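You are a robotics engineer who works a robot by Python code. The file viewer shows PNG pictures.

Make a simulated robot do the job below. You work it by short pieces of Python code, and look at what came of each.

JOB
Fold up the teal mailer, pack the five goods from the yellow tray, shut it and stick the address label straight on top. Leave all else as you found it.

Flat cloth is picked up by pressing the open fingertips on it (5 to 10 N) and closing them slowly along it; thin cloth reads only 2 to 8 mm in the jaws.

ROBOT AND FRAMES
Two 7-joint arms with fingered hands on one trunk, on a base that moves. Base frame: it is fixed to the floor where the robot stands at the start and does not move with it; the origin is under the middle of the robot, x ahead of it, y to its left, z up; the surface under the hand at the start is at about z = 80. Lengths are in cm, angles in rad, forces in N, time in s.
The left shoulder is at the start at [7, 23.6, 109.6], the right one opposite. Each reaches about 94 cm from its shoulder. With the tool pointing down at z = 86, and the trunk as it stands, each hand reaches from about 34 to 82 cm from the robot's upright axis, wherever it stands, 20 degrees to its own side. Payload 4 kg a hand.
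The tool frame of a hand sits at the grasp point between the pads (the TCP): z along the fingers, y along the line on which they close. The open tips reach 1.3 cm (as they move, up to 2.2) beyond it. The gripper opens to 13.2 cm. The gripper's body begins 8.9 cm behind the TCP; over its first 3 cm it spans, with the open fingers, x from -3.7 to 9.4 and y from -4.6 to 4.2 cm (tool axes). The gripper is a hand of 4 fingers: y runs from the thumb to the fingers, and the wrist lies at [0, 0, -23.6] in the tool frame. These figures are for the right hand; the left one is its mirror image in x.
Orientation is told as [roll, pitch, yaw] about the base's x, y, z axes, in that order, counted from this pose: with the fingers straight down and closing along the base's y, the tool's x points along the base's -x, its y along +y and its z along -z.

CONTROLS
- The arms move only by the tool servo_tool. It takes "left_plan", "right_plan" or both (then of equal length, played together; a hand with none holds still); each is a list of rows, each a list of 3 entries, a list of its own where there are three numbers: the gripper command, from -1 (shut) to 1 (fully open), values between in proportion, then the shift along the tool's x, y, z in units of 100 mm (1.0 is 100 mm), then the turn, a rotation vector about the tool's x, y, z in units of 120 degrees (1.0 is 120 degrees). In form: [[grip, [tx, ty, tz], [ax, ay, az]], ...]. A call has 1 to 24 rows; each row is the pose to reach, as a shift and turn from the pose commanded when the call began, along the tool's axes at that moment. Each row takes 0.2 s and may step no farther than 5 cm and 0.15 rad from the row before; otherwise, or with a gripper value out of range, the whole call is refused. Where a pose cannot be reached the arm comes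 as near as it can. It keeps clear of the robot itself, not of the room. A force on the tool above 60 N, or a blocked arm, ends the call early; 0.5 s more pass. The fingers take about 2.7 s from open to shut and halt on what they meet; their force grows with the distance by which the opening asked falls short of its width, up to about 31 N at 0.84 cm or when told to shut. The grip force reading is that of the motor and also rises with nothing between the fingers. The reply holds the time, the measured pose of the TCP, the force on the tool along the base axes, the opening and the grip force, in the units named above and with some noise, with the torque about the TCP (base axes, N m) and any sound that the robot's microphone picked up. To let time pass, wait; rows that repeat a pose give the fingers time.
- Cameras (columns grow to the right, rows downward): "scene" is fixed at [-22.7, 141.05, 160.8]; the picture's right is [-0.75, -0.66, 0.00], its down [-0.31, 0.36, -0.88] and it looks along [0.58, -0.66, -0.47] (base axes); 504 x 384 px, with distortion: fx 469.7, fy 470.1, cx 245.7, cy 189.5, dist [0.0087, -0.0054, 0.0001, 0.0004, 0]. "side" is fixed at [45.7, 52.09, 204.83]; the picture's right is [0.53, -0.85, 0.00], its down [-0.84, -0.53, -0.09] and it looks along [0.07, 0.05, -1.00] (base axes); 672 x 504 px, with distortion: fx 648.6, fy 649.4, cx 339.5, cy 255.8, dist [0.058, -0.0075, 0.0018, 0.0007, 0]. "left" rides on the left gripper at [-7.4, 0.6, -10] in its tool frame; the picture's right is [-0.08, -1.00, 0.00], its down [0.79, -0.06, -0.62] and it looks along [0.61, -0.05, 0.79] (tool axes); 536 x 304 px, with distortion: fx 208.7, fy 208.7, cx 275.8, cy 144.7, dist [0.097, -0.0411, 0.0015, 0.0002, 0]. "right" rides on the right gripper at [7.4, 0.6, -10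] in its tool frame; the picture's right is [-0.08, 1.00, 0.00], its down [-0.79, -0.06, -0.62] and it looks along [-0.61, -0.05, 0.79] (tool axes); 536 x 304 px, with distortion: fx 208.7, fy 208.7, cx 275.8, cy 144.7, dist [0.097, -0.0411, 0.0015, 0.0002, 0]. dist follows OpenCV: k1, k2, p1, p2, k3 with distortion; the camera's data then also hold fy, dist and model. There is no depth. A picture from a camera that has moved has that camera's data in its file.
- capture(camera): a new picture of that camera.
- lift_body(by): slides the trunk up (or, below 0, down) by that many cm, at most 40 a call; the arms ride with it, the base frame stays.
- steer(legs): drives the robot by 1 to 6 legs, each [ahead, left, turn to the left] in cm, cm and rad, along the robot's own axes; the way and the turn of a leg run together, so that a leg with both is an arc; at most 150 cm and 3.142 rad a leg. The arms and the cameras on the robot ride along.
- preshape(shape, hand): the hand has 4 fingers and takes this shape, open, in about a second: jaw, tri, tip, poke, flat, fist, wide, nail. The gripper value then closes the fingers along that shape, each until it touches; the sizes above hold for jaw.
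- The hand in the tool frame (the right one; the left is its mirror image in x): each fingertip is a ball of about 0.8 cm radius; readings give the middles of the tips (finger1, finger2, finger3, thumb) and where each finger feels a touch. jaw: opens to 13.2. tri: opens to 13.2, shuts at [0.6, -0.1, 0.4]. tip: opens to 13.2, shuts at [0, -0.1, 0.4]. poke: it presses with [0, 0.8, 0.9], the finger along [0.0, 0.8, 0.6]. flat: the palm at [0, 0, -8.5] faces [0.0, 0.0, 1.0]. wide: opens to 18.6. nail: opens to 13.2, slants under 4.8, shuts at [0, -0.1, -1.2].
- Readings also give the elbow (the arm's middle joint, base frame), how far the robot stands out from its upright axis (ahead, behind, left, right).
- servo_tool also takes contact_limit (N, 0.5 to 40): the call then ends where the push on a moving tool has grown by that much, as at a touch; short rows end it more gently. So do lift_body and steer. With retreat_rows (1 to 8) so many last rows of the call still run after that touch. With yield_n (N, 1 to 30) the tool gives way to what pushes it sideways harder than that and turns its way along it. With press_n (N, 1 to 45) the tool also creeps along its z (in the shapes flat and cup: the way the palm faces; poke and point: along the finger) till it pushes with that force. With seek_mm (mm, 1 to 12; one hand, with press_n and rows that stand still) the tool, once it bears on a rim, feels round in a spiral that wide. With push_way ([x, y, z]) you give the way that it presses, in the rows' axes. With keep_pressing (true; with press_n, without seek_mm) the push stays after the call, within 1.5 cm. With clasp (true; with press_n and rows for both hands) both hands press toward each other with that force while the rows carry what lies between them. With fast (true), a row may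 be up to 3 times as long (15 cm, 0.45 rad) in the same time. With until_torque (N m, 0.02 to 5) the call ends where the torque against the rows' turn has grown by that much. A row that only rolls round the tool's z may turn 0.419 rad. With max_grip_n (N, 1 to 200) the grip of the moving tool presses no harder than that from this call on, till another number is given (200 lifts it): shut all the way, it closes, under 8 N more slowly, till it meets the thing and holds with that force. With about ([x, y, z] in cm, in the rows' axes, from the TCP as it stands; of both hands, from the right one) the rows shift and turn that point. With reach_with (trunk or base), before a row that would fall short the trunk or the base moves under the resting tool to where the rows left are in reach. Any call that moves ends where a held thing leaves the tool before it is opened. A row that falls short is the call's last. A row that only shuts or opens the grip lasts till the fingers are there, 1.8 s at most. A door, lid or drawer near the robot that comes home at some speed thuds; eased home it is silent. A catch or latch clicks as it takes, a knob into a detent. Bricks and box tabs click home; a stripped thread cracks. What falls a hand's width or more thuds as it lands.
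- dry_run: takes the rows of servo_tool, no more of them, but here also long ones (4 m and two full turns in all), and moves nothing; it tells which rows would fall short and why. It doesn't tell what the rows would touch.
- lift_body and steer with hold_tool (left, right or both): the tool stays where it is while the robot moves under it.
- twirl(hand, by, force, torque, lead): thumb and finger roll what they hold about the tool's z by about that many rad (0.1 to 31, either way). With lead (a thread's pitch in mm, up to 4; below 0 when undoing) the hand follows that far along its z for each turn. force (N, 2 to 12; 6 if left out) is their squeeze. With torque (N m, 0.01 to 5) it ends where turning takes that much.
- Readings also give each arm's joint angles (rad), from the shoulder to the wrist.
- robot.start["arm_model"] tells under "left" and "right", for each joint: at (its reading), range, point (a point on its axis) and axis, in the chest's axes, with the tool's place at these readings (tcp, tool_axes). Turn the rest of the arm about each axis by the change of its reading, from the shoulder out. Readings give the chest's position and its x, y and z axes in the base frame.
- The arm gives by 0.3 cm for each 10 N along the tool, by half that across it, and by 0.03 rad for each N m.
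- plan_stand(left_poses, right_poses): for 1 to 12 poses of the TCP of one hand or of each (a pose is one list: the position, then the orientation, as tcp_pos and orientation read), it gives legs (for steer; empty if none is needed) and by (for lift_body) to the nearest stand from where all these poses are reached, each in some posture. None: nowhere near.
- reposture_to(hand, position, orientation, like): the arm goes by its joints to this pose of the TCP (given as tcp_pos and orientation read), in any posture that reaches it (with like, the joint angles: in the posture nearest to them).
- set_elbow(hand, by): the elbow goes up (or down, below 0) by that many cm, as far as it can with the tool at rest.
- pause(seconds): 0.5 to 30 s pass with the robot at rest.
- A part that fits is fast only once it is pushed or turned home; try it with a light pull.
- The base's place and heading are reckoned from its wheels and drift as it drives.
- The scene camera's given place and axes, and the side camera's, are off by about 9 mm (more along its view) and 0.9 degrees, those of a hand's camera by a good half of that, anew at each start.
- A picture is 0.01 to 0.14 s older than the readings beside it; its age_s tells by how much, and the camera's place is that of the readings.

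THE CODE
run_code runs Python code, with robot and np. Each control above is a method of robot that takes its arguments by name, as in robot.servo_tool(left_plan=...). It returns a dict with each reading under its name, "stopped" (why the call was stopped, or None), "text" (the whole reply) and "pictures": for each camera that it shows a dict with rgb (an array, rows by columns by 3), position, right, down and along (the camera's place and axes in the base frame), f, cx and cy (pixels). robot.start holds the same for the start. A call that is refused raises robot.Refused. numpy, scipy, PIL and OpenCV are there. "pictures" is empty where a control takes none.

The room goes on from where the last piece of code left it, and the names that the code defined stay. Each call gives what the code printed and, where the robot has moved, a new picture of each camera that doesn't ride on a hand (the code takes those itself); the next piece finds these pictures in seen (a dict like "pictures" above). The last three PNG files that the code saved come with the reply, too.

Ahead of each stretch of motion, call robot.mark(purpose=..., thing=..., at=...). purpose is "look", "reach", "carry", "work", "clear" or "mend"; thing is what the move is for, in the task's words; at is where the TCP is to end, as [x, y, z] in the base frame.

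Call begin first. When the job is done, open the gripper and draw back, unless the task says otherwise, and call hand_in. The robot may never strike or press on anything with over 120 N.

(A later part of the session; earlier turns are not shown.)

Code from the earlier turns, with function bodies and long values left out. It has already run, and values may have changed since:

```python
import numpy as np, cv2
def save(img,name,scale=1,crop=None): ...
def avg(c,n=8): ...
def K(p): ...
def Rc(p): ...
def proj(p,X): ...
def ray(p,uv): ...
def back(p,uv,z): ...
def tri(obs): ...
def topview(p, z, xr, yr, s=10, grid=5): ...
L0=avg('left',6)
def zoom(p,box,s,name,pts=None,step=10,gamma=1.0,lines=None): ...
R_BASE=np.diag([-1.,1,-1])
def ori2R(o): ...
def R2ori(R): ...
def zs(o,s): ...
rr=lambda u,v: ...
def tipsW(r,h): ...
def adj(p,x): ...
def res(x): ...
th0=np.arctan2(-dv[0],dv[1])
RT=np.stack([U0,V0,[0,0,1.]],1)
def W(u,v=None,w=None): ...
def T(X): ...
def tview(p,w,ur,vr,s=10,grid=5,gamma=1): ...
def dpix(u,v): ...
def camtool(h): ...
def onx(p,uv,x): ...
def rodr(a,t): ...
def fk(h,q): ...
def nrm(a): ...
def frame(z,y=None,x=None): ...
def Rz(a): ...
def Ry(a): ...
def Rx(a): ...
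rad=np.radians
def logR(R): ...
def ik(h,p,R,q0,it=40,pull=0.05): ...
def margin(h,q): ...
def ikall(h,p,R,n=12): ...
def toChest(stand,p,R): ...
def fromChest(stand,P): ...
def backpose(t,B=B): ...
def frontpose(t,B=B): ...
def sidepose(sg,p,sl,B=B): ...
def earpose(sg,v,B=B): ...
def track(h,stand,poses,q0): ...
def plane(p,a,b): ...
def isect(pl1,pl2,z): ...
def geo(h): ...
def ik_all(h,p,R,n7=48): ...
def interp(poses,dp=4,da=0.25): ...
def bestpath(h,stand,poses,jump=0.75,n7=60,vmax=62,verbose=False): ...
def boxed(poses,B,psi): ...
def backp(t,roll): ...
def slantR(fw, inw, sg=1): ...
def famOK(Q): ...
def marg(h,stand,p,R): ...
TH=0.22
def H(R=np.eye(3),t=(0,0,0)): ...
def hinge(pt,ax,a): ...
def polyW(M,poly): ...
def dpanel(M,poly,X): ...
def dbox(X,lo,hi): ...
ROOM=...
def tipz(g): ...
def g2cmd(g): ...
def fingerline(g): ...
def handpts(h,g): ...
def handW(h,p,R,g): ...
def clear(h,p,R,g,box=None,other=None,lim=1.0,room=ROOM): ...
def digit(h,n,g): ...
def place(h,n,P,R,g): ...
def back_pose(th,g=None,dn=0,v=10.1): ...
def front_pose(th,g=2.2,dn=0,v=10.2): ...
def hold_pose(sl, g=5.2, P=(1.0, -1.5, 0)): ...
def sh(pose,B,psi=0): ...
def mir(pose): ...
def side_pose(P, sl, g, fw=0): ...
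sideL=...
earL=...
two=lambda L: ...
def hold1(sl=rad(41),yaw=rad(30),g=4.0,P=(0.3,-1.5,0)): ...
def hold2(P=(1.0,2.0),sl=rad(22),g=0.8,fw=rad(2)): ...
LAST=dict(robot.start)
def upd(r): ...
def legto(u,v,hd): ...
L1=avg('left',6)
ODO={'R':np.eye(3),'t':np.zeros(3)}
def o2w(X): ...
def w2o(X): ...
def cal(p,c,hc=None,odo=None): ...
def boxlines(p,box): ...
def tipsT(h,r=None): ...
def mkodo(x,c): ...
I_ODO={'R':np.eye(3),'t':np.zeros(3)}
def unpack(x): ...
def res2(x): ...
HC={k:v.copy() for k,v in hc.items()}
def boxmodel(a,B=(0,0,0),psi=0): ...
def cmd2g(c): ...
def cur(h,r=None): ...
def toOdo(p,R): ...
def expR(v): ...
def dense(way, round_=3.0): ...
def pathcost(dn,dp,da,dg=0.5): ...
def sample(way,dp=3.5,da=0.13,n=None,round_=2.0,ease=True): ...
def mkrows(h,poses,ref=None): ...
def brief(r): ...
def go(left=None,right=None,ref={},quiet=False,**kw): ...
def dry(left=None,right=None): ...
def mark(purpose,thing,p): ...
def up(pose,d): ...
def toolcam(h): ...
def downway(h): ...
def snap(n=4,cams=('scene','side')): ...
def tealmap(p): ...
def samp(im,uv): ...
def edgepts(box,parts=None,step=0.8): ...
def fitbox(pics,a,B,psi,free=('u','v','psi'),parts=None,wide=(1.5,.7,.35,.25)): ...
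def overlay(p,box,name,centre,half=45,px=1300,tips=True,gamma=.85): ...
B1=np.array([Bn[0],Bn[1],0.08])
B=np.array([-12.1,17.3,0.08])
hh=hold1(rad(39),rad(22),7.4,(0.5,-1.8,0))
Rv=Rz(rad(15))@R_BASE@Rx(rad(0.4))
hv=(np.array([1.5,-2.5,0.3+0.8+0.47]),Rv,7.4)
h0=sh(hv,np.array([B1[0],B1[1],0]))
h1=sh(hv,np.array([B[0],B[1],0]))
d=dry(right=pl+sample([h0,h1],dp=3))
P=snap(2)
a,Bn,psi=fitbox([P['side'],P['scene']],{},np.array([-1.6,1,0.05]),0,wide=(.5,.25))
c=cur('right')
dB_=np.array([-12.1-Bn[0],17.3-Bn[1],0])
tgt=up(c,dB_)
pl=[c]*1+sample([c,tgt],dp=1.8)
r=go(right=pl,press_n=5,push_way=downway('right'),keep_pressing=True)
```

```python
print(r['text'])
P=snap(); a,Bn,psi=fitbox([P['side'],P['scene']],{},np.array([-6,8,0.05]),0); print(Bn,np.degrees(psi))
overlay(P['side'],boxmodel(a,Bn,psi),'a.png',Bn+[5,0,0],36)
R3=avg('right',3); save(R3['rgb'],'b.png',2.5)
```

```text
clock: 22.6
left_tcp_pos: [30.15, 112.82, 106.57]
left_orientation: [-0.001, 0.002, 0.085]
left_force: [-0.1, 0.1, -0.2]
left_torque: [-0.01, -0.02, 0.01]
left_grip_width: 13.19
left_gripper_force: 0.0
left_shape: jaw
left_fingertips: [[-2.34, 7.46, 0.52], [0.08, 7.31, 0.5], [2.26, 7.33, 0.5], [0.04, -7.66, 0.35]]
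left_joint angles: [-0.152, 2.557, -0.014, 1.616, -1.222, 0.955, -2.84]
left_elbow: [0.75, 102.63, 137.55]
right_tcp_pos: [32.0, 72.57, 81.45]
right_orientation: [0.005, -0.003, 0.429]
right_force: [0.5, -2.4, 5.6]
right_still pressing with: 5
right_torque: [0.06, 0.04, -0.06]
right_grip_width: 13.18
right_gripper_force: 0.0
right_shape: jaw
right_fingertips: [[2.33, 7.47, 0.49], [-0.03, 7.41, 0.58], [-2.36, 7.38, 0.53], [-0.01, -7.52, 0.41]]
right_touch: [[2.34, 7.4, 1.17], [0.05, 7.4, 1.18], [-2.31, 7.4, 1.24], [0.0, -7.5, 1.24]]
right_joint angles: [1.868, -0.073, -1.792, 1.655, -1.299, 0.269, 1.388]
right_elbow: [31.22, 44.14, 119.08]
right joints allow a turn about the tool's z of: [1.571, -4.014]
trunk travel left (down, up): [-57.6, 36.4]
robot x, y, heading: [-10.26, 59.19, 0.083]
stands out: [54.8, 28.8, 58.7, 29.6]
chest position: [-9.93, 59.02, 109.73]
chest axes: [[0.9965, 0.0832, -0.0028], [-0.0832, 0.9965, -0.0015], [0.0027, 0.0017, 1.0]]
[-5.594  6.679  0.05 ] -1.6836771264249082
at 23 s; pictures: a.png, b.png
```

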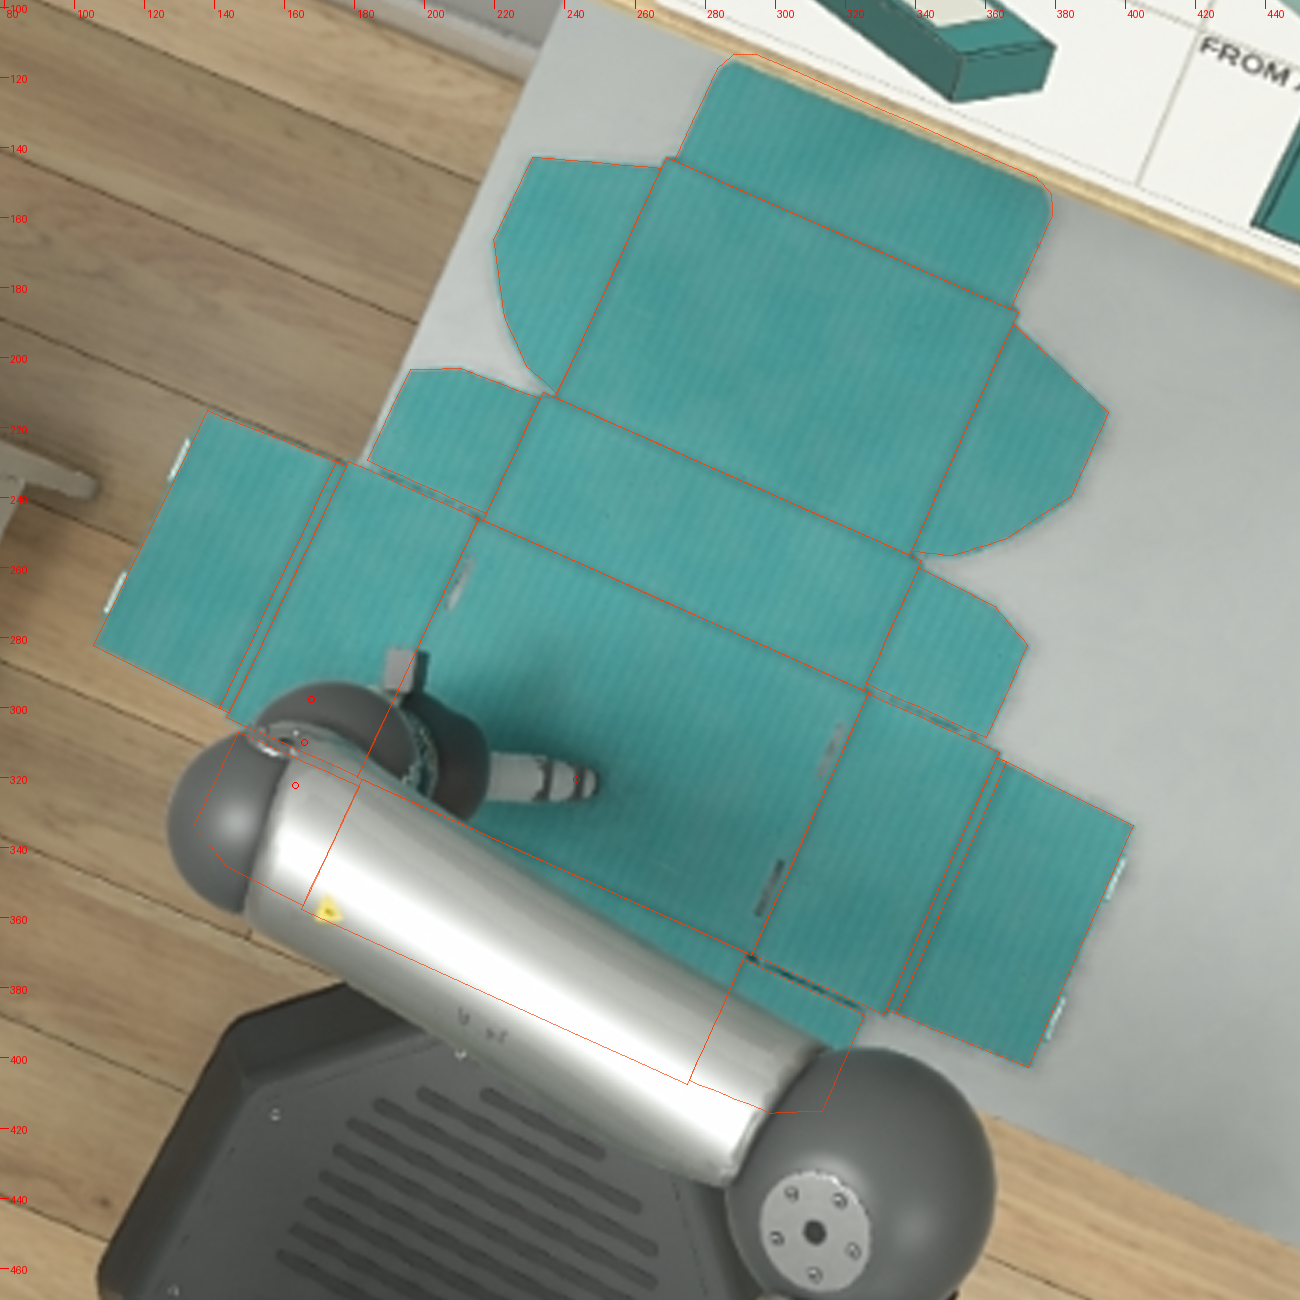

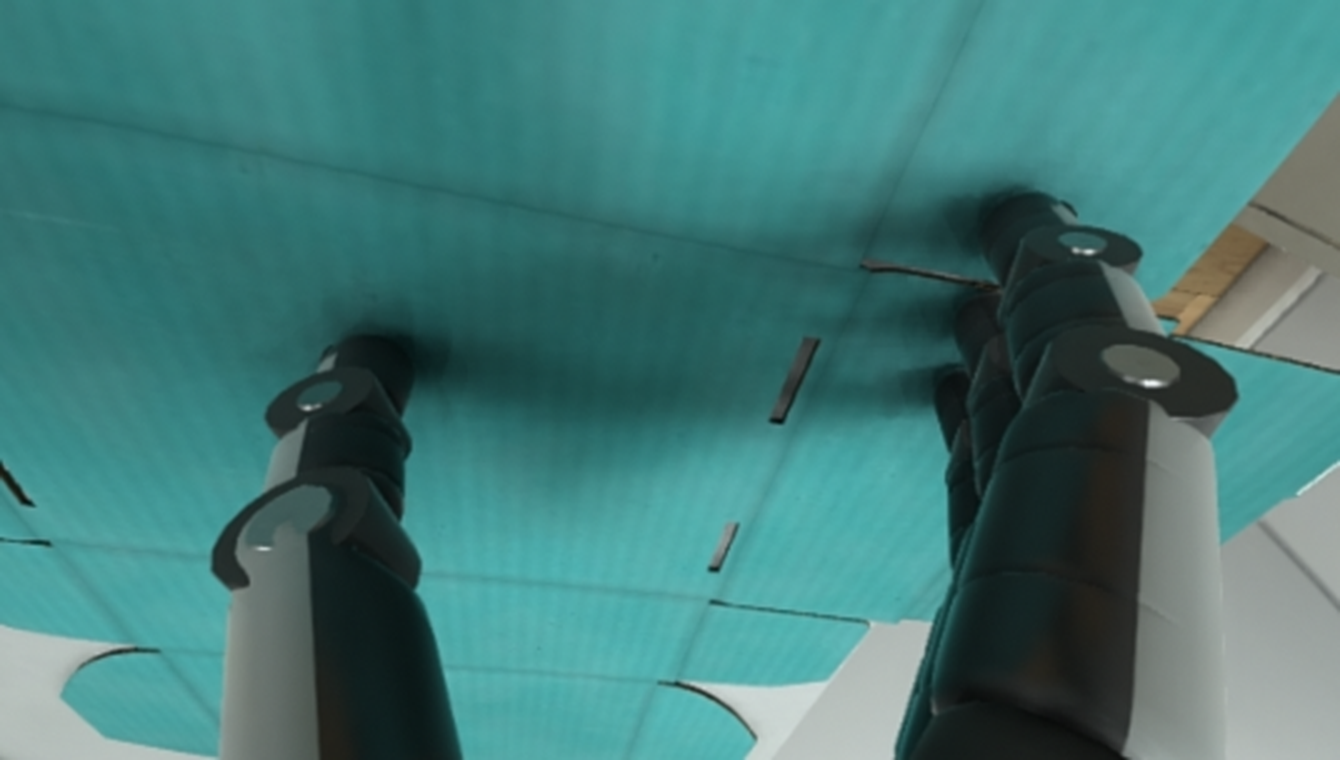

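```python
BX=dict(B=np.array([Bn[0],Bn[1],0.]),psi=psi,a={})
def inbox(pose): return sh(pose,BX['B'],BX['psi'])
def bm(**k): a=dict(BX['a']); a.update(k); return boxmodel(a,BX['B'],BX['psi'])
def fingerline(g):
    gs=[0.8,2.2,4.0,7.4]
    return [np.array([2.6,-9.2]),np.array([np.interp(g,gs,[3.7,4.8,5.6,5.65]),np.interp(g,gs,[-4.2,-4.5,-4.85,-4.85])]),np.array([np.interp(g,gs,[1.9,3.3,4.95,6.9]),np.interp(g,gs,[-1.45,-1.5,-1.55,-1.75])]),np.array([g,.5])]
_hp=handpts
def handpts(h,g):
    o=_hp(h,g); s=1 if h=='right' else -1
    o['pod']=np.array([[-s*4.2,-.8,z,1.2] for z in (-11,-13)])
    return o
def front_pose(th,g=2.2,dn=0,v=10.1,r0=6.2):
    t=rad(th); roll=rad(min(th,100)); tilt=rad(12)
    r=np.array([-np.cos(t),0,np.sin(t)]); n=np.array([np.sin(t),0,np.cos(t)])
    rr_=np.array([-np.cos(roll),0,np.sin(roll)])
    R=frame(np.array([0,-1,0])*np.cos(tilt)-np.sin(tilt)*rr_,x=-rr_)
    return place('left','th',np.array([-7.75,v,TH/2])+(r0+(v-10.1)*np.tan(tilt))*r+(dn-0.8-TH/2)*n,R,g)
hF=inbox((np.array([1.5,-2.0,1.48]),Rz(rad(8))@R_BASE,7.4))
for th in (0,30,60,90,110,125):
    print(th,[c for c in clear('left',*inbox(front_pose(th)),bm(front=th),handW('right',*hF),1.2) if not c[1].startswith('th') or c[2] not in('front','earFL')], [c for c in clear('right',*hF,bm(front=th),lim=1.2) if c[2] not in('floor','table')])
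def standnow():
    x_,y_,a_=LAST['robot x, y, heading']; c=T(o2w(LAST['chest position'])); return (c[0],c[1],a_-th0+np.arctan2(ODO['R'][1,0],ODO['R'][0,0]),c[2])
stand=standnow(); print(stand)
stage=inbox(front_pose(0,3.2,-1.0,22))
for s in (stage,inbox(front_pose(0)),inbox(front_pose(60)),inbox(front_pose(115))):
    Q=ik_all('left',*toChest(stand,*s[:2]),70); print(s[0],len(Q))
    for q in Q[np.linspace(0,len(Q)-1,7).astype(int)]: print('  ',q.round(2),fromChest(stand,fk('left',q)[2][3]).round(0))
```

```text
0 [(1.0, 'palm', 'earFL')] []
30 [(1.0, 'palm', 'earFL')] []
60 [(1.0, 'palm', 'earFL')] []
90 [(1.0, 'palm', 'earFL')] []
110 [(1.1, 'palm', 'earFL')] []
125 [(1.0, 'palm', 'earFL')] [(0.6, 'fc', 'front')]
(np.float64(-54.102657051289256), np.float64(8.71583839598317), np.float64(-0.09238311504399413), np.float64(29.730000000000004))
[-21.492  29.547   1.6  ] 9
   [-0.71  0.76  0.52  2.05 -1.15  0.85  0.3 ] [-56.  58.  10.]
   [-0.86  0.92  0.47  2.07 -0.85  0.92  0.39] [-56.  61.  15.]
   [-0.99  1.05  0.44  2.09 -0.59  0.96  0.48] [-54.  63.  19.]
   [ 1.51  1.75 -2.46  2.1   0.15  0.99  0.74] [-47.  66.  28.]
   [ 0.74  1.67 -1.83  2.1   0.39  0.98  0.83] [-43.  66.  30.]
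   [2.66 1.43 2.4  2.09 0.65 0.95 0.91] [-39.  66.  31.]
   [-0.95  1.83 -0.42  2.07  0.91  0.91  1.  ] [-34.  64.  32.]
[-19.313  17.578   1.6  ] 5
   [-0.42  0.43  0.35  2.17 -1.31  0.46  0.39] [-54.  48.   0.]
   [-0.42  0.43  0.35  2.17 -1.31  0.46  0.39] [-54.  48.   0.]
   [-0.54  0.75  0.15  2.2  -0.85  0.56  0.48] [-53.  56.   7.]
   [-0.58  1.01 -0.02  2.22 -0.48  0.61  0.57] [-50.  61.  13.]
   [-0.58  1.01 -0.02  2.22 -0.48  0.61  0.57] [-50.  61.  13.]
   [-0.5   1.25 -0.28  2.23 -0.14  0.63  0.65] [-45.  64.  18.]
   [ 0.17  1.43 -1.13  2.22  0.2   0.63  0.74] [-40.  65.  23.]
[-14.883  17.447   6.296] 6
   [-0.21  0.85  0.15  2.23 -1.03  0.47  1.78] [-44.  58.   7.]
   [-0.21  0.85  0.15  2.23 -1.03  0.47  1.78] [-44.  58.   7.]
   [-0.25  1.17 -0.06  2.25 -0.6   0.53  1.87] [-43.  63.  16.]
   [ 0.08  1.44 -0.6   2.26 -0.21  0.56  1.96] [-39.  65.  24.]
   [-1.07  1.76  0.36  2.26  0.17  0.56  2.04] [-34.  64.  31.]
   [-0.93  2.03  0.01  2.25  0.55  0.54  2.13] [-28.  61.  37.]
   [-0.99  2.34 -0.18  2.23  0.97  0.48  2.22] [-22.  55.  40.]
[-8.861 17.27   5.779] 7
   [ 0.23  0.9  -0.19  1.93 -1.15  0.58  2.39] [-35.  57.   9.]
   [ 0.31  1.07 -0.43  1.96 -0.88  0.66  2.48] [-34.  60.  14.]
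   [ 0.49  1.2  -0.73  1.98 -0.63  0.71  2.57] [-34.  62.  18.]
   [ 0.82  1.28 -1.17  1.99 -0.4   0.74  2.65] [-32.  63.  22.]
   [ 1.29  1.3  -1.75  2.   -0.17  0.76  2.74] [-31.  63.  26.]
   [ 1.68  1.25 -2.26  2.    0.05  0.76  2.83] [-29.  62.  29.]
   [-1.12  2.11  0.32  1.98  0.51  0.73  3.  ] [-25.  59.  35.]
at 23 s; pictures: none, as the robot has not moved
```

```python
def armpts(h,q,stand):
    p,R,Pj,Z=fk(h,q); Pw=fromChest(stand,Pj); X=[];r=[]
    for a,b,rr_ in ((1,3,5.5),(3,4,4.7),(4,5,3.5)):
        for t in np.linspace(0,1,6): X.append(Pw[a]*(1-t)+Pw[b]*t); r.append(rr_)
    X.append(Pw[3]); r.append(6.5)
    return np.array(X),np.array(r),fromChest(stand,p),Rz(stand[2])@R
ROOM['counter']=((-150,67.5,-80),(-5,130,5.5)); ROOM['stove']=((-60,77,0),(-10,130,30))
def armclear(h,q,stand,box,other=None,lim=4):
    X,r,p,R=armpts(h,q,stand); res=[]
    for n,(M,poly) in box.items():
        d=(dpanel(M,poly,X)-r).min()
        if d<lim: res.append((round(float(d),1),'arm',n))
    for n,(lo,hi) in ROOM.items():
        d=(dbox(X,lo,hi)-r).min()
        if d<lim: res.append((round(float(d),1),'arm',n))
    return sorted(res)
stage=inbox(front_pose(0,3.2,-0.8,23)); stage=up(stage,[-1.5,1,2])
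q0=np.array(LAST['left_joint angles']); q1,e=ik('left',*toChest(stand,*stage[:2]),[-0.8,0.95,0.4,2.07,-0.8,0.9,0.4],40,0.0); print(q1,e,stage[0])
for t in np.linspace(0,1,11):
    q=q0+(q1-q0)*t; X,r_,p,R=armpts('left',q,stand)
    print(round(t,1),p.round(0),R[:,2].round(1),clear('left',p,R,7.4,bm(),handW('right',*hF),5)[:2],armclear('left',q,stand,bm())[:2])
```

```text
[-1.     0.912  0.622  2.113 -0.858  0.987  0.409] 7.585759245296594e-06 [-23.175  31.553   3.8  ]
0.0 [-6. 54. 27.] [ 0.  0. -1.] [] []
0.1 [-6. 51. 20.] [-0.1 -0.2 -1. ] [] []
0.2 [-8. 48. 14.] [-0.2 -0.3 -0.9] [] []
0.3 [-10.  44.   9.] [-0.2 -0.5 -0.8] [] []
0.4 [-12.  41.   6.] [-0.2 -0.6 -0.7] [] []
0.5 [-15.  37.   4.] [-0.2 -0.8 -0.6] [(2.3, 'thT', 'innerL'), (2.8, 'th', 'innerL')] []
0.6 [-17.  35.   3.] [-0.2 -0.9 -0.5] [(-0.7, 'thT', 'innerL'), (-0.4, 'th', 'innerL')] []
0.7 [-19.  33.   2.] [-0.1 -0.9 -0.3] [(0.3, 'th', 'innerL'), (1.2, 'thT', 'innerL')] []
0.8 [-20.  32.   3.] [-0.1 -1.  -0.2] [(3.9, 'th', 'innerL'), (4.3, 'thT', 'innerL')] []
0.9 [-22.  31.   3.] [ 0.1 -1.  -0.1] [] []
1.0 [-23.  32.   4.] [ 0.2 -1.   0. ] [] []
at 23 s; pictures: none, as the robot has not moved
```

```python
stage=up(inbox(front_pose(0,3.2,-0.8,23)),[-2,5,8]); 
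q1,e=ik('left',*toChest(stand,*stage[:2]),[-0.7,1.05,0.3,2.07,-0.7,0.9,0.45],40,0.0); print(q1,e,stage[0],fromChest(stand,fk('left',q1)[2][3]))
for t in np.linspace(0,1,11):
    q=q0+(q1-q0)*t; X,r_,p,R=armpts('left',q,stand)
    print(round(t,1),p.round(0),clear('left',p,R,7.4,bm(),handW('right',*hF),8)[:1],armclear('left',q,stand,bm(),lim=8)[:2])
c=cur('right'); pl=sample([c,up(c,1.6),up(hF,1.6),up(hF,0.35)],dp=2.5,round_=1.2)
mark('reach','teal mailer',hF[0])
r=go(right=pl,quiet=True)
c=cur('right'); r=go(right=[c]*3,press_n=14,push_way=downway('right'),keep_pressing=True)
```

```text
[-0.7    1.133  0.366  1.921 -0.7    1.19   0.558] 13.273754448205903 [-23.675  35.553   9.8  ] [-48.896  63.785  17.489]
0.0 [-6. 54. 27.] [] []
0.1 [-6. 52. 21.] [] []
0.2 [-6. 49. 17.] [] []
0.3 [-7. 46. 13.] [] []
0.4 [-9. 43. 10.] [] []
0.5 [-10.  40.   8.] [(7.5, 'thT', 'innerL')] []
0.6 [-12.  37.   7.] [(4.1, 'thT', 'innerL')] [(5.8, 'arm', 'stove')]
0.7 [-13.  35.   6.] [(1.2, 'thT', 'innerL')] [(4.8, 'arm', 'stove')]
0.8 [-14.  34.   6.] [(-0.9, 'thT', 'innerL')] [(4.8, 'arm', 'stove'), (8.0, 'arm', 'counter')]
0.9 [-15.  33.   7.] [(0.3, 'th', 'innerL')] [(5.5, 'arm', 'stove'), (6.4, 'arm', 'counter')]
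1.0 [-17.  33.   7.] [(3.4, 'th', 'innerL')] [(4.6, 'arm', 'counter'), (6.7, 'arm', 'stove')]
t 25.3 stopped: None
  left T [-5.38 54.6  26.5 ] z [-0. -0. -1.] F [ 0.5 -0.2 -0.5] open 13.19 gf 0.2 q [-0.15  2.56 -0.01  1.62 -1.22  0.95 -2.84] elb [-36.  50.  58.]
  right T [-4.3   4.68  1.46] z [ 0.  0. -1.] F [-0.4 -2.5 12.8] open 13.12 gf 0.0 q [ 1.95  0.13 -1.97  1.66 -1.18  0.34  1.32] elb [-17. -20.  41.]
  > left_mean force: [-0.06, 0.17, -0.37]
  > right_mean force: [-0.08, -1.43, 7.02]
  > right_touch: [[2.35, 7.38, 1.15], [0.02, 7.52, 1.05], [-2.32, 7.38, 1.05], [-0.07, -7.62, 1.09]]
  > right joints allow a turn about the tool's z of: [1.745, -4.712]
at 25 s; pictures: scene, side
```

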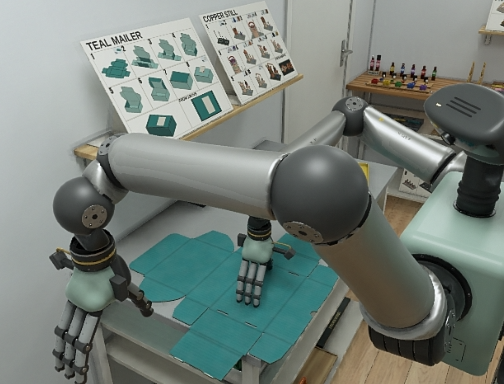

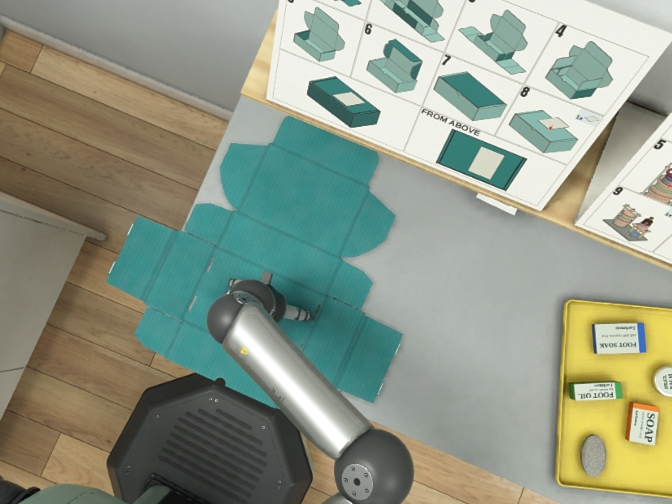

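```python
stand=standnow()
def pick(h,pose,like,n7=240):
    Q=ik_all(h,*toChest(stand,*pose[:2]),n7); return Q[np.linalg.norm(Q-np.array(like),axis=1).argmin()]
for off in ([-2,5,8],[-2,3,11],[-3,7,7]):
    stage=up(inbox(front_pose(0,3.2,-0.8,23)),off)
    q1=pick('left',stage,[-0.7,1.0,0.4,2.07,-0.8,0.9,0.45]); print(q1,stage[0],fromChest(stand,fk('left',q1)[2][3]))
    worst=[];wa=[]
    for t in np.linspace(0,1,21):
        q=q0+(q1-q0)*t; X,r_,p,R=armpts('left',q,stand)
        worst+=clear('left',p,R,7.4,bm(),handW('right',*hF),12)[:1]; wa+=armclear('left',q,stand,bm(),lim=12)[:1]
    print(sorted(worst)[:1],sorted(wa)[:2])
```

```text
[-0.963  0.817  0.908  2.137 -1.121  1.076  0.464] [-23.675  35.553   9.8  ] [-59.711  59.833  15.637]
[(2.7, 'thT', 'innerL')] [(4.7, 'arm', 'stove'), (4.7, 'arm', 'stove')]
[-0.964  0.784  0.971  2.25  -1.028  1.053  0.64 ] [-23.675  33.553  12.8  ] [-60.545  59.24   15.325]
[(4.7, 'thT', 'innerL')] [(4.7, 'arm', 'stove'), (4.7, 'arm', 'stove')]
[-1.046  0.853  0.925  2.077 -1.138  1.135  0.364] [-24.675  37.553   8.8  ] [-59.923  60.635  17.634]
[(2.3, 'thT', 'innerL')] [(4.1, 'arm', 'counter'), (4.6, 'arm', 'stove')]
at 25 s; pictures: none, as the robot has not moved
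```

```python
print(T(back(cal(L1,'left'),[(37,135),(65,172),(198,62)],85)))
stage=up(inbox(front_pose(0,3.2,-0.8,23)),[0,4,11.5])
q1=pick('left',stage,[-0.7,0.9,0.7,2.2,-0.9,1.0,0.6]); print(q1,stage[0],fromChest(stand,fk('left',q1)[2][3]))
worst=[];wa=[]
for t in np.linspace(0,1,21):
    q=q0+(q1-q0)*t; X,r_,p,R=armpts('left',q,stand)
    worst+=clear('left',p,R,7.4,bm(),handW('right',*hF),12)[:1]; wa+=armclear('left',q,stand,bm(),lim=12)[:1]
print(sorted(worst)[:1],sorted(wa)[:2])
def repost(h,pose,like):
    p,R=toOdo(*pose[:2]); r=upd(robot.reposture_to(hand=h,position=p.tolist(),orientation=R2ori(R).tolist(),like=list(map(float,like)))); brief(r); return r
if sorted(worst)[0][0]>4 and sorted(wa)[0][0]>4:
    mark('reach','teal mailer: front wall',stage[0]); r=repost('left',stage,q1)
    L2=avg('left',3); p=cal(L2,'left'); zoom(L2,(0,0,536,304),2.6,'a.png',lines=boxlines(p,bm()),step=20)
```

```text
[[-19.759  96.742   5.   ]
 [-28.889  97.401   5.   ]
 [ -7.245  66.035   5.   ]]
[-0.917  0.835  0.955  2.197 -1.019  1.061  0.665] [-21.675  34.553  13.3  ] [-58.66   60.171  15.302]
[(4.9, 'thT', 'innerL')] [(4.7, 'arm', 'stove'), (4.7, 'arm', 'stove')]
t 30.2 stopped: stopped (left hand): the arm was blocked (forearm on something outside); the commanded pose is now the measured one
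  left T [-19.79  33.41  12.51] z [ 0.06 -0.99 -0.08] F [ 0.4 -0.5  0.6] open 13.2 gf 0.0 q [-0.92  1.02  0.91  2.16 -0.97  1.06  0.36] elb [-54.  63.  18.]
  right T [-4.17  4.84  1.58] z [ 0.  0. -1.] F [ 0.3 -0.5  3.1] open 13.12 gf 0.0 q [ 1.95  0.12 -1.97  1.66 -1.19  0.34  1.32] elb [-17. -20.  41.]
  > right_touch: [[2.33, 7.47, 1.27], -, -, [-0.01, -7.59, 1.26]]
  > the left forearm leant on something, up to 36 N
  > hardest press of base, trunk or arm so far: 36 N
  > stops so far: 1
  > stopped (left hand): the arm was blocked (forearm on something outside); the commanded pose is now the measured one
at 30 s; hardest press of base, trunk or arm so far: 36 N; pictures: scene, side, a.png
```

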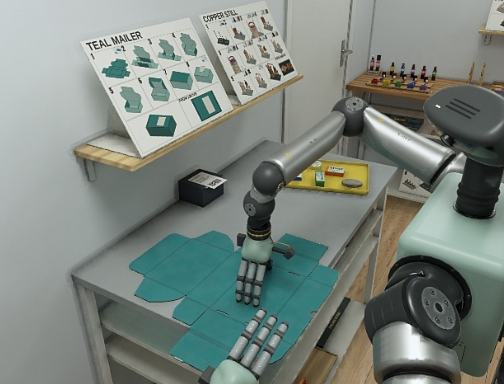

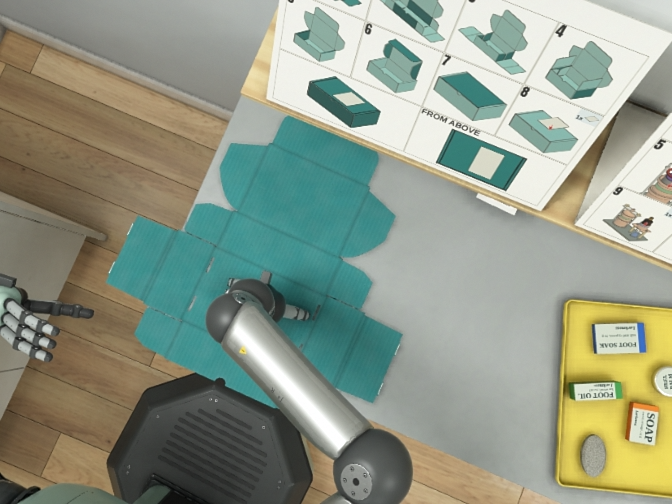

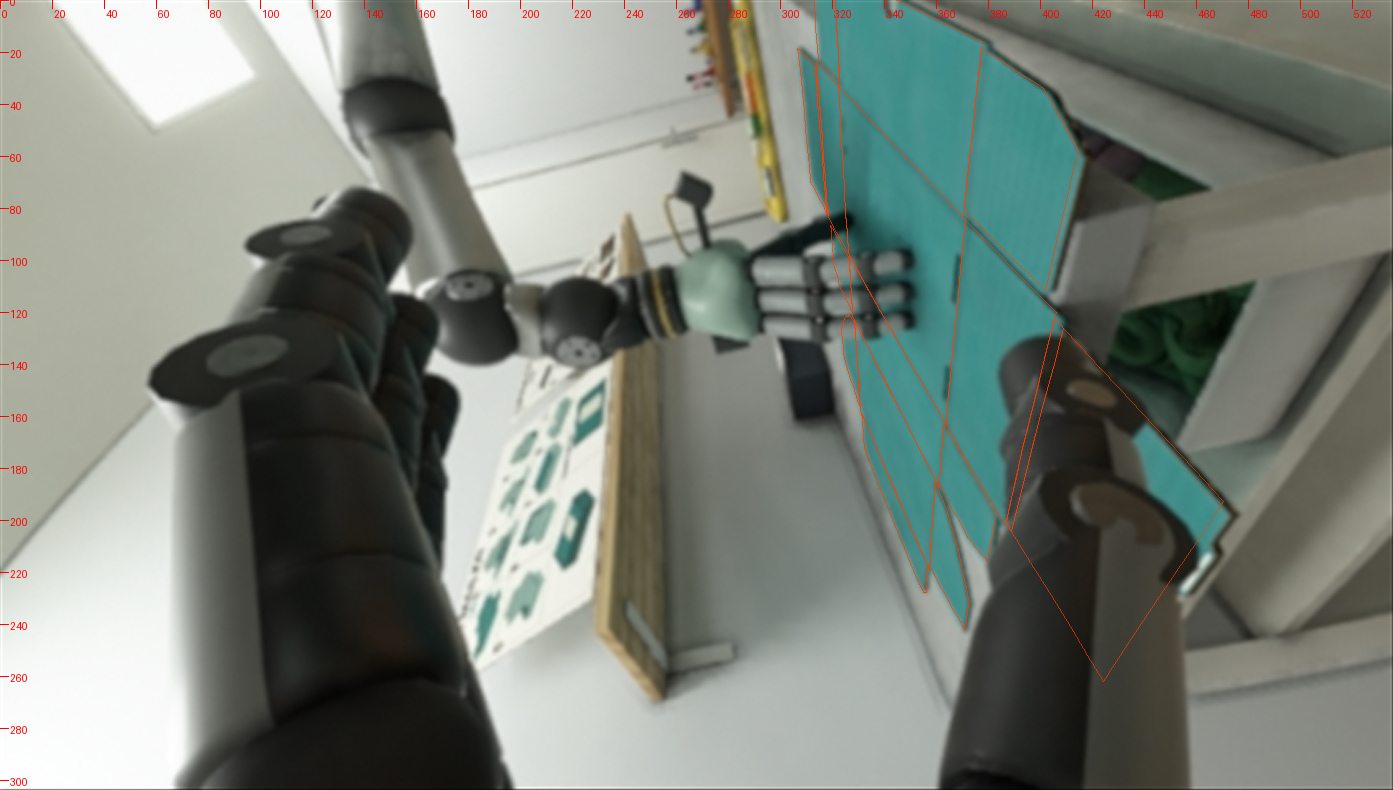

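```python
print(r['text'])
La=cal(L0,'left',HC,I_ODO); Lb_=cal(L1,'left')
zoom(L0,(0,215,90,304),10,'a.png'); zoom(L1,(150,30,290,304),4.5,'b.png')
q=np.array(LAST['left_joint angles']); stand=standnow(); print(fromChest(stand,fk('left',q)[2]).round(1))
```

```text
clock: 30.2
left_tcp_pos: [19.55, 89.32, 92.51]
left_orientation: [1.483, 0.311, -2.932]
left_force: [0.5, -0.4, 0.6]
left_torque: [0.01, -0.01, -0.02]
left_grip_width: 13.2
left_gripper_force: 0.0
left_shape: jaw
left_fingertips: [[-2.34, 7.46, 0.52], [0.08, 7.31, 0.5], [2.26, 7.33, 0.5], [0.04, -7.66, 0.35]]
left_joint angles: [-0.923, 1.025, 0.908, 2.161, -0.972, 1.061, 0.356]
left_elbow: [-19.02, 112.72, 98.46]
right_tcp_pos: [39.91, 63.92, 81.58]
right_orientation: [0.002, -0.002, 0.292]
right_force: [0.4, -0.4, 3.1]
right_torque: [-0.04, 0.02, 0.0]
right_grip_width: 13.12
right_gripper_force: 0.0
right_shape: jaw
right_fingertips: [[2.3, 7.42, 0.59], [-0.08, 7.43, 0.49], [-2.36, 7.38, 0.53], [0.05, -7.51, 0.38]]
right_touch: [[2.33, 7.47, 1.27], -, -, [-0.01, -7.59, 1.26]]
right_joint angles: [1.951, 0.124, -1.969, 1.658, -1.189, 0.344, 1.316]
right_elbow: [31.44, 37.36, 121.22]
the left forearm leant on something, up to 36 N
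trunk travel left (down, up): [-57.5, 36.5]
robot x, y, heading: [-10.27, 59.17, 0.083]
stands out: [54.6, 28.8, 61.8, 31.4]
chest position: [-10.02, 59.03, 109.49]
chest axes: [[0.9965, 0.0835, -0.0022], [-0.0835, 0.9965, -0.0016], [0.0021, 0.0018, 1.0]]
hardest press of base, trunk or arm so far: 36 N
stops so far: 1
stopped (left hand): the arm was blocked (forearm on something outside); the commanded pose is now the measured one
[[-46.1  24.1  29.6]
 [-45.4  31.4  29.6]
 [-48.9  40.7  26.3]
 [-54.   63.3  18.5]
 [-26.1  59.9  20.5]
 [-21.6  56.8  14.8]
 [-21.3  51.3  14.4]]
at 30 s; hardest press of base, trunk or arm so far: 36 N; pictures: a.png, b.png
```

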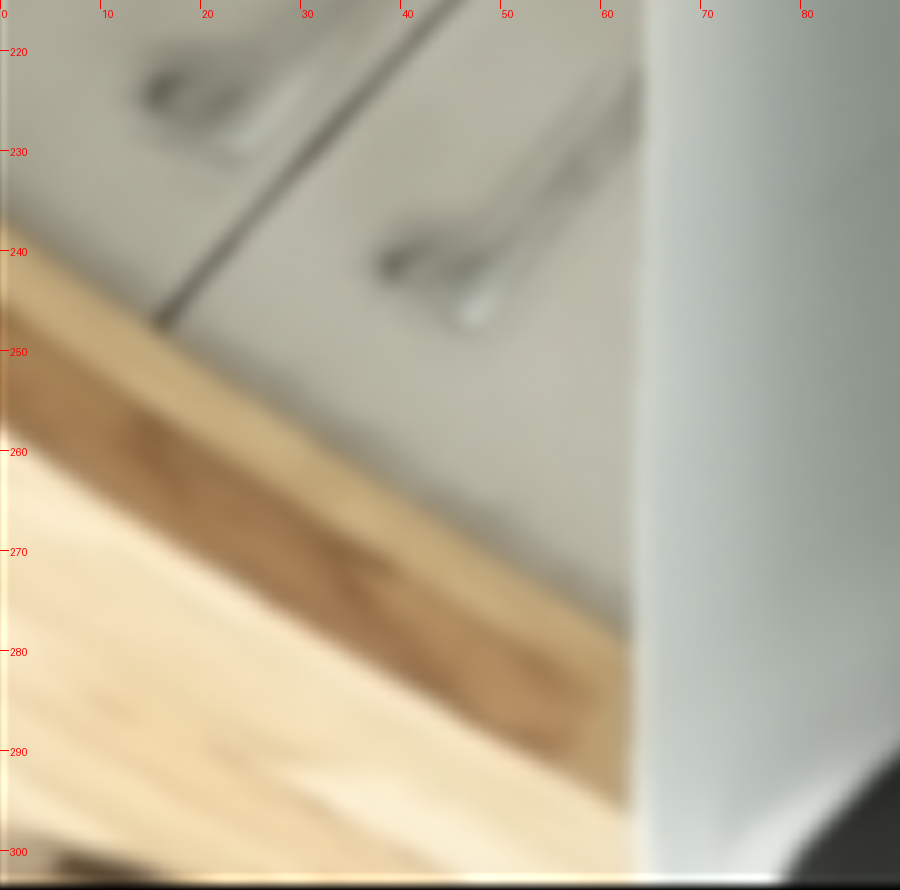

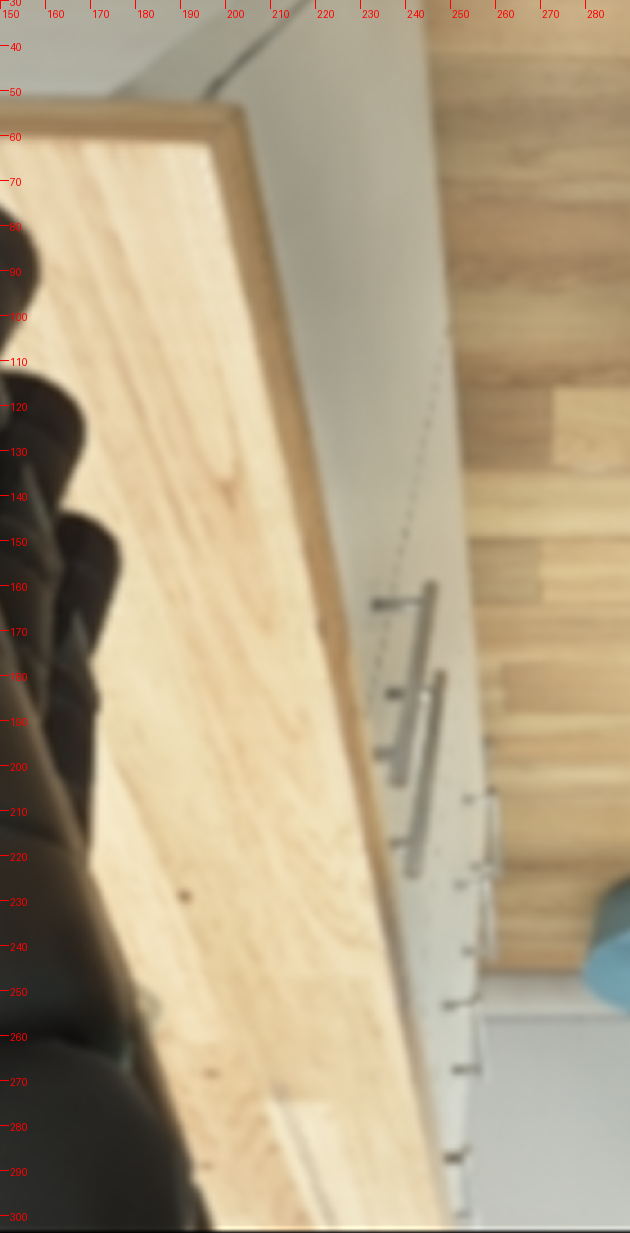

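```python
def line_vw(p,uvs):
    d=ray(p,uvs)@RT; o=T(p['position']); return o,d
o1,d1=line_vw(La,[(2,258.5),(30,277.5),(60,294.5)]); o2,d2=line_vw(Lb_,[(196.8,62),(213.5,135),(226,190),(236,245)])
for a_ in d1:
    for b_ in d2[[0,2]]:
        s=np.linalg.solve(np.array([[a_[1],-b_[1]],[a_[2],-b_[2]]]),(o2-o1)[1:]); print((o1+a_*s[0]).round(1),(o2+b_*s[1]).round(1))
print(T(back(Lb_,[(37,135),(65,172),(60,220)],92)))
```

```text
[-44.5  64.2  10.5] [-5.6 64.2 10.5]
[-44.7  64.5  10.4] [-29.1  64.5  10.4]
[-54.8  64.1  10.8] [-5.5 64.1 10.8]
[-55.   64.4  10.7] [-28.8  64.4  10.7]
[-67.3  64.2  10.7] [-5.5 64.2 10.7]
[-67.6  64.5  10.6] [-28.9  64.5  10.6]
[[-14.892  87.481  12.   ]
 [-22.003  87.994  12.   ]
 [-34.808  96.575  12.   ]]
at 30 s; hardest press of base, trunk or arm so far: 36 N; pictures: none, as the robot has not moved
```

```python
ROOM['counter']=((-150,64.0,-80),(-5.0,130,10.8)); ROOM['stove']=((-60,85,0),(-10,130,30))
def armpts(h,q,stand):
    p,R,Pj,Z=fk(h,q); Pw=fromChest(stand,Pj); X=[];r=[]
    for a,b,rr_ in ((1,3,6),(3,4,5.3),(4,5,4)):
        for t in np.linspace(0,1,6): X.append(Pw[a]*(1-t)+Pw[b]*t); r.append(rr_)
    X.append(Pw[3]); r.append(7); X.append(Pw[5]); r.append(5)
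    return np.array(X),np.array(r),fromChest(stand,p),Rz(stand[2])@R
def counterdist(stand,pose,h='left',n7=50,fam=None):
    Q=ik_all(h,*toChest(stand,*pose[:2]),n7)
    if fam is not None and len(Q): Q=Q[fam(Q)]
    ds=[]
    for q in Q:
        X,r_,_,_=armpts(h,q,stand); ds.append((dbox(X,*ROOM['counter'])-r_).min())
    return (min(ds) if ds else -99)
def holdgen(yaw,fw,inw,g,u,v):
    # right hand; lowest fingertip is set on the floor at (u,v)
    z=nrm([np.tan(fw),np.tan(inw),-1]); R=frame(z,y=Rz(yaw)@np.array([0,1.,0]))
    ds=[digit('right',n,g) for n in ('fc','fm','fo','th')]; i=np.argmin([(R@d)[2] for d in ds])
    return (np.array([u,v,TH+.9])-R@ds[i],R,g)
Bc=np.array([-12.1,17.3,0])
res_=[]
bx=boxmodel({'back':120,'front':88},Bc); bx2={k:v for k,v in bx.items() if k not in('floor',)}
for yaw in (-30,0,30,60,90):
  for fw in (25,32,39):
    for inw in (15,35,50):
      for g in (0.8,):
        for u in (0.5,1.5,2.5,3.5):
            hp=sh(holdgen(rad(yaw),rad(fw),rad(inw),g,u,0),Bc)
            c=clear('right',*hp,bx2,lim=9,room={}); res_.append((c[0][0],yaw,fw,inw,g,u,c[0][1:]))
for a_ in sorted(res_,reverse=True)[:14]: print(a_)
```

```text
(-0.2, 90, 32, 15, 0.8, 0.5, ('th', 'lid'))
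(-0.4, 90, 39, 15, 0.8, 1.5, ('th', 'lid'))
(-0.5, 90, 39, 35, 0.8, 0.5, ('palm', 'front'))
(-0.5, 0, 39, 15, 0.8, 0.5, ('cam', 'front'))
(-0.6, 90, 32, 35, 0.8, 0.5, ('palm', 'lid'))
(-0.6, 60, 39, 50, 0.8, 0.5, ('palm', 'lid'))
(-0.6, -30, 39, 15, 0.8, 0.5, ('palm', 'front'))
(-0.6, -30, 32, 35, 0.8, 1.5, ('fo', 'lid'))
(-0.6, -30, 32, 15, 0.8, 0.5, ('fo', 'lid'))
(-0.7, 90, 39, 35, 0.8, 1.5, ('th', 'lid'))
(-0.7, 30, 39, 15, 0.8, 0.5, ('cam', 'front'))
(-0.7, -30, 32, 50, 0.8, 0.5, ('palm', 'front'))
(-0.7, -30, 32, 35, 0.8, 0.5, ('palm', 'front'))
(-0.8, 90, 39, 50, 0.8, 0.5, ('palm', 'front'))
at 30 s; hardest press of base, trunk or arm so far: 36 N; pictures: none, as the robot has not moved
```

```python
def straddle(fw,inw,u,v,g=7.4,h='right'):
    z=nrm([np.tan(fw),np.tan(inw),-1]); R=frame(z,y=[-1,0,0])
    return place('right','th',[u,v,TH+.8],R,g)
res_=[]
for fw in (8,14,20,26):
    for inw in (0,10,20):
        for u in (-0.5,0.5,1.5):
            hp=sh(straddle(rad(fw),rad(inw),u,-3),Bc)
            c=[k for k in clear('right',*hp,bx2,lim=9) if not(k[1].startswith('th') and k[2]=='table')]; res_.append((c[0][0],fw,inw,u,c[0][1:]))
for a_ in sorted(res_,reverse=True)[:10]: print(a_)
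def handle(v=-5,inw=rad(18),fw=0,g=0.8,w=5.0):
    z=nrm([np.tan(fw),np.tan(inw),-1]); return (np.array([-7.75,v,w]),frame(z,y=[-1,0,0]),g)
def ear_pose(uc,v,pitch,g,w=3.9): return (np.array([uc,v,w]),frame([0,-np.cos(pitch),-np.sin(pitch)],y=[1,0,0]),g)
Bn0=BX['B']; B2=np.array([-5,1,0.])
SEQ={'front':('left',[sh(front_pose(0,v=20),Bn0)]+[sh(front_pose(t),Bn0) for t in (0,45,90,118)]),
'back':('left',[sh(back_pose(t),Bc) for t in (0,45,90,118)]),
'earL':('left',[sh(ear_pose(u,v,rad(35),2.3),Bc) for u,v in ((7,17.5),(0,10),(-3,20.5),(-7,17.5),(0,10))]),
'holdL':('left',[sh(hold2((1.0,4.5)),Bc)]),
'sideL':('left',[sh(a_,B2) for a_ in sideL]),
'handle':('right',[sh(handle(),Bn0),sh(handle(),Bc),sh(straddle(rad(16),rad(8),0.5,-3),Bc)]),
'earR':('right',[sh(mir(a_),Bc) for a_ in earL]),
'sideR':('right',[sh(mir(a_),Bc) for a_ in sideL])}
famL=lambda Q:(Q[:,5]>-1)
for stand in [(u,v,hd,29.6) for u in (-54,-57) for v in (-2,2) for hd in (0,-.12)]:
    o=[]
    for k,(h,s) in SEQ.items():
        b,path=bestpath(h,stand,interp(two(s),7,0.4),n7=60,jump=0.9)
        o.append(k+':'+('--%d'%path if b is None else f'{b:.2f}')+(f'/{min(counterdist(stand,a_,fam=famL) for a_ in s):.0f}' if h=='left' else ''))
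    print(stand,' '.join(o))
```

```text
(0.5, 14, 0, 0.5, ('palm', 'front'))
(0.3, 14, 0, -0.5, ('th', 'front'))
(0.3, 8, 20, -0.5, ('cam', 'earFR'))
(0.2, 14, 10, 0.5, ('palm', 'front'))
(0.2, 14, 10, -0.5, ('th', 'front'))
(0.1, 14, 0, 1.5, ('palm', 'front'))
(-0.1, 8, 10, -0.5, ('wrist', 'tuck'))
(-0.2, 20, 0, 0.5, ('th', 'front'))
(-0.3, 20, 10, 0.5, ('palm', 'front'))
(-0.3, 20, 0, 1.5, ('palm', 'front'))
(-54, -2, 0, 29.6) front:0.38/5 back:0.31/5 earL:0.39/5 holdL:0.31/22 sideL:0.18/10 handle:0.11 earR:0.19 sideR:0.26
(-54, -2, -0.12, 29.6) front:0.32/4 back:0.36/4 earL:0.54/5 holdL:0.23/22 sideL:0.19/10 handle:0.02 earR:0.28 sideR:0.34
(-54, 2, 0, 29.6) front:0.32/1 back:0.44/2 earL:0.39/4 holdL:0.29/22 sideL:0.18/10 handle:0.22 earR:0.18 sideR:0.22
(-54, 2, -0.12, 29.6) front:0.26/2 back:0.43/3 earL:0.44/5 holdL:0.21/21 sideL:0.07/10 handle:0.13 earR:0.27 sideR:0.37
(-57, -2, 0, 29.6) front:0.46/4 back:0.20/4 earL:0.25/4 holdL:0.33/14 sideL:0.27/9 handle:0.15 earR:0.28 sideR:0.37
(-57, -2, -0.12, 29.6) front:0.41/5 back:0.28/4 earL:0.56/4 holdL:0.33/26 sideL:0.10/10 handle:0.05 earR:0.37 sideR:0.34
(-57, 2, 0, 29.6) front:0.41/1 back:0.31/3 earL:0.27/5 holdL:0.29/14 sideL:0.33/8 handle:0.26 earR:0.27 sideR:0.37
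(-57, 2, -0.12, 29.6) front:0.33/2 back:0.41/3 earL:0.52/5 holdL:0.30/26 sideL:0.19/7 handle:0.16 earR:0.36 sideR:0.43
at 30 s; hardest press of base, trunk or arm so far: 36 N; pictures: none, as the robot has not moved
```

```python
def legto(u,v,hd):
    x_,y_,a_=LAST['robot x, y, heading']; Pq=w2o(W(u,v,0)); phi=th0+hd-np.arctan2(ODO['R'][1,0],ODO['R'][0,0])-a_
    d=Rz(a_).T@np.array([Pq[0]-x_,Pq[1]-y_,0])
    if abs(phi)<1e-4: return [float(d[0]),float(d[1]),0.0]
    s,c=np.sin(phi)/phi,(1-np.cos(phi))/phi
    al=np.linalg.solve(np.array([[s,-c],[c,s]]),d[:2]); return [float(al[0]),float(al[1]),float(phi)]
leg=legto(-55.6,-2.2,-0.04); print(leg)
mark('mend','left arm clear of the counter',cur('left')[0]+[-3,-9,0])
r=upd(robot.steer(legs=[leg],hold_tool='right')); brief(r); print(standnow())
P=snap(3,('scene','side','left','right'))
zoom(P['left'],(0,0,536,304),2.6,'a.png',lines=boxlines(P['left'],bm()),step=20)
zoom(P['right'],(0,0,536,304),2.6,'b.png',lines=boxlines(P['right'],bm()),step=20)
overlay(P['side'],bm(),'c.png',BX['B']+[0,5,0],36)
```

```text
[-0.45047769655959274, -11.178409423104636, 0.052383115043994136]
t 33.5 stopped: None
  left T [-22.29  23.9   12.64] z [ 0.11 -0.99 -0.08] F [0.5 0.5 0.4] open 13.2 gf 0.1 q [-0.92  1.02  0.91  2.16 -0.97  1.06  0.36] elb [-58.  52.  18.]
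  right T [-3.97  4.6   1.55] z [ 0.    0.01 -1.  ] F [-1.2 -0.3  5.2] open 13.17 gf 0.1 q [ 1.91 -0.11 -1.94  1.39 -1.22  0.4   1.36] elb [-17. -21.  40.]
  > right_touch: [-, [-0.04, 7.41, 1.26], [-2.31, 7.4, 1.29], [0.03, -7.6, 1.16]]
  > hardest press of base, trunk or arm so far: 36 N
  > stops so far: 1
(np.float64(-55.3276226504682), np.float64(-2.3806456994782486), np.float64(-0.042383115043994134), np.float64(29.379999999999995))
at 34 s; hardest press of base, trunk or arm so far: 36 N; pictures: scene, side, a.png, b.png, c.png
```

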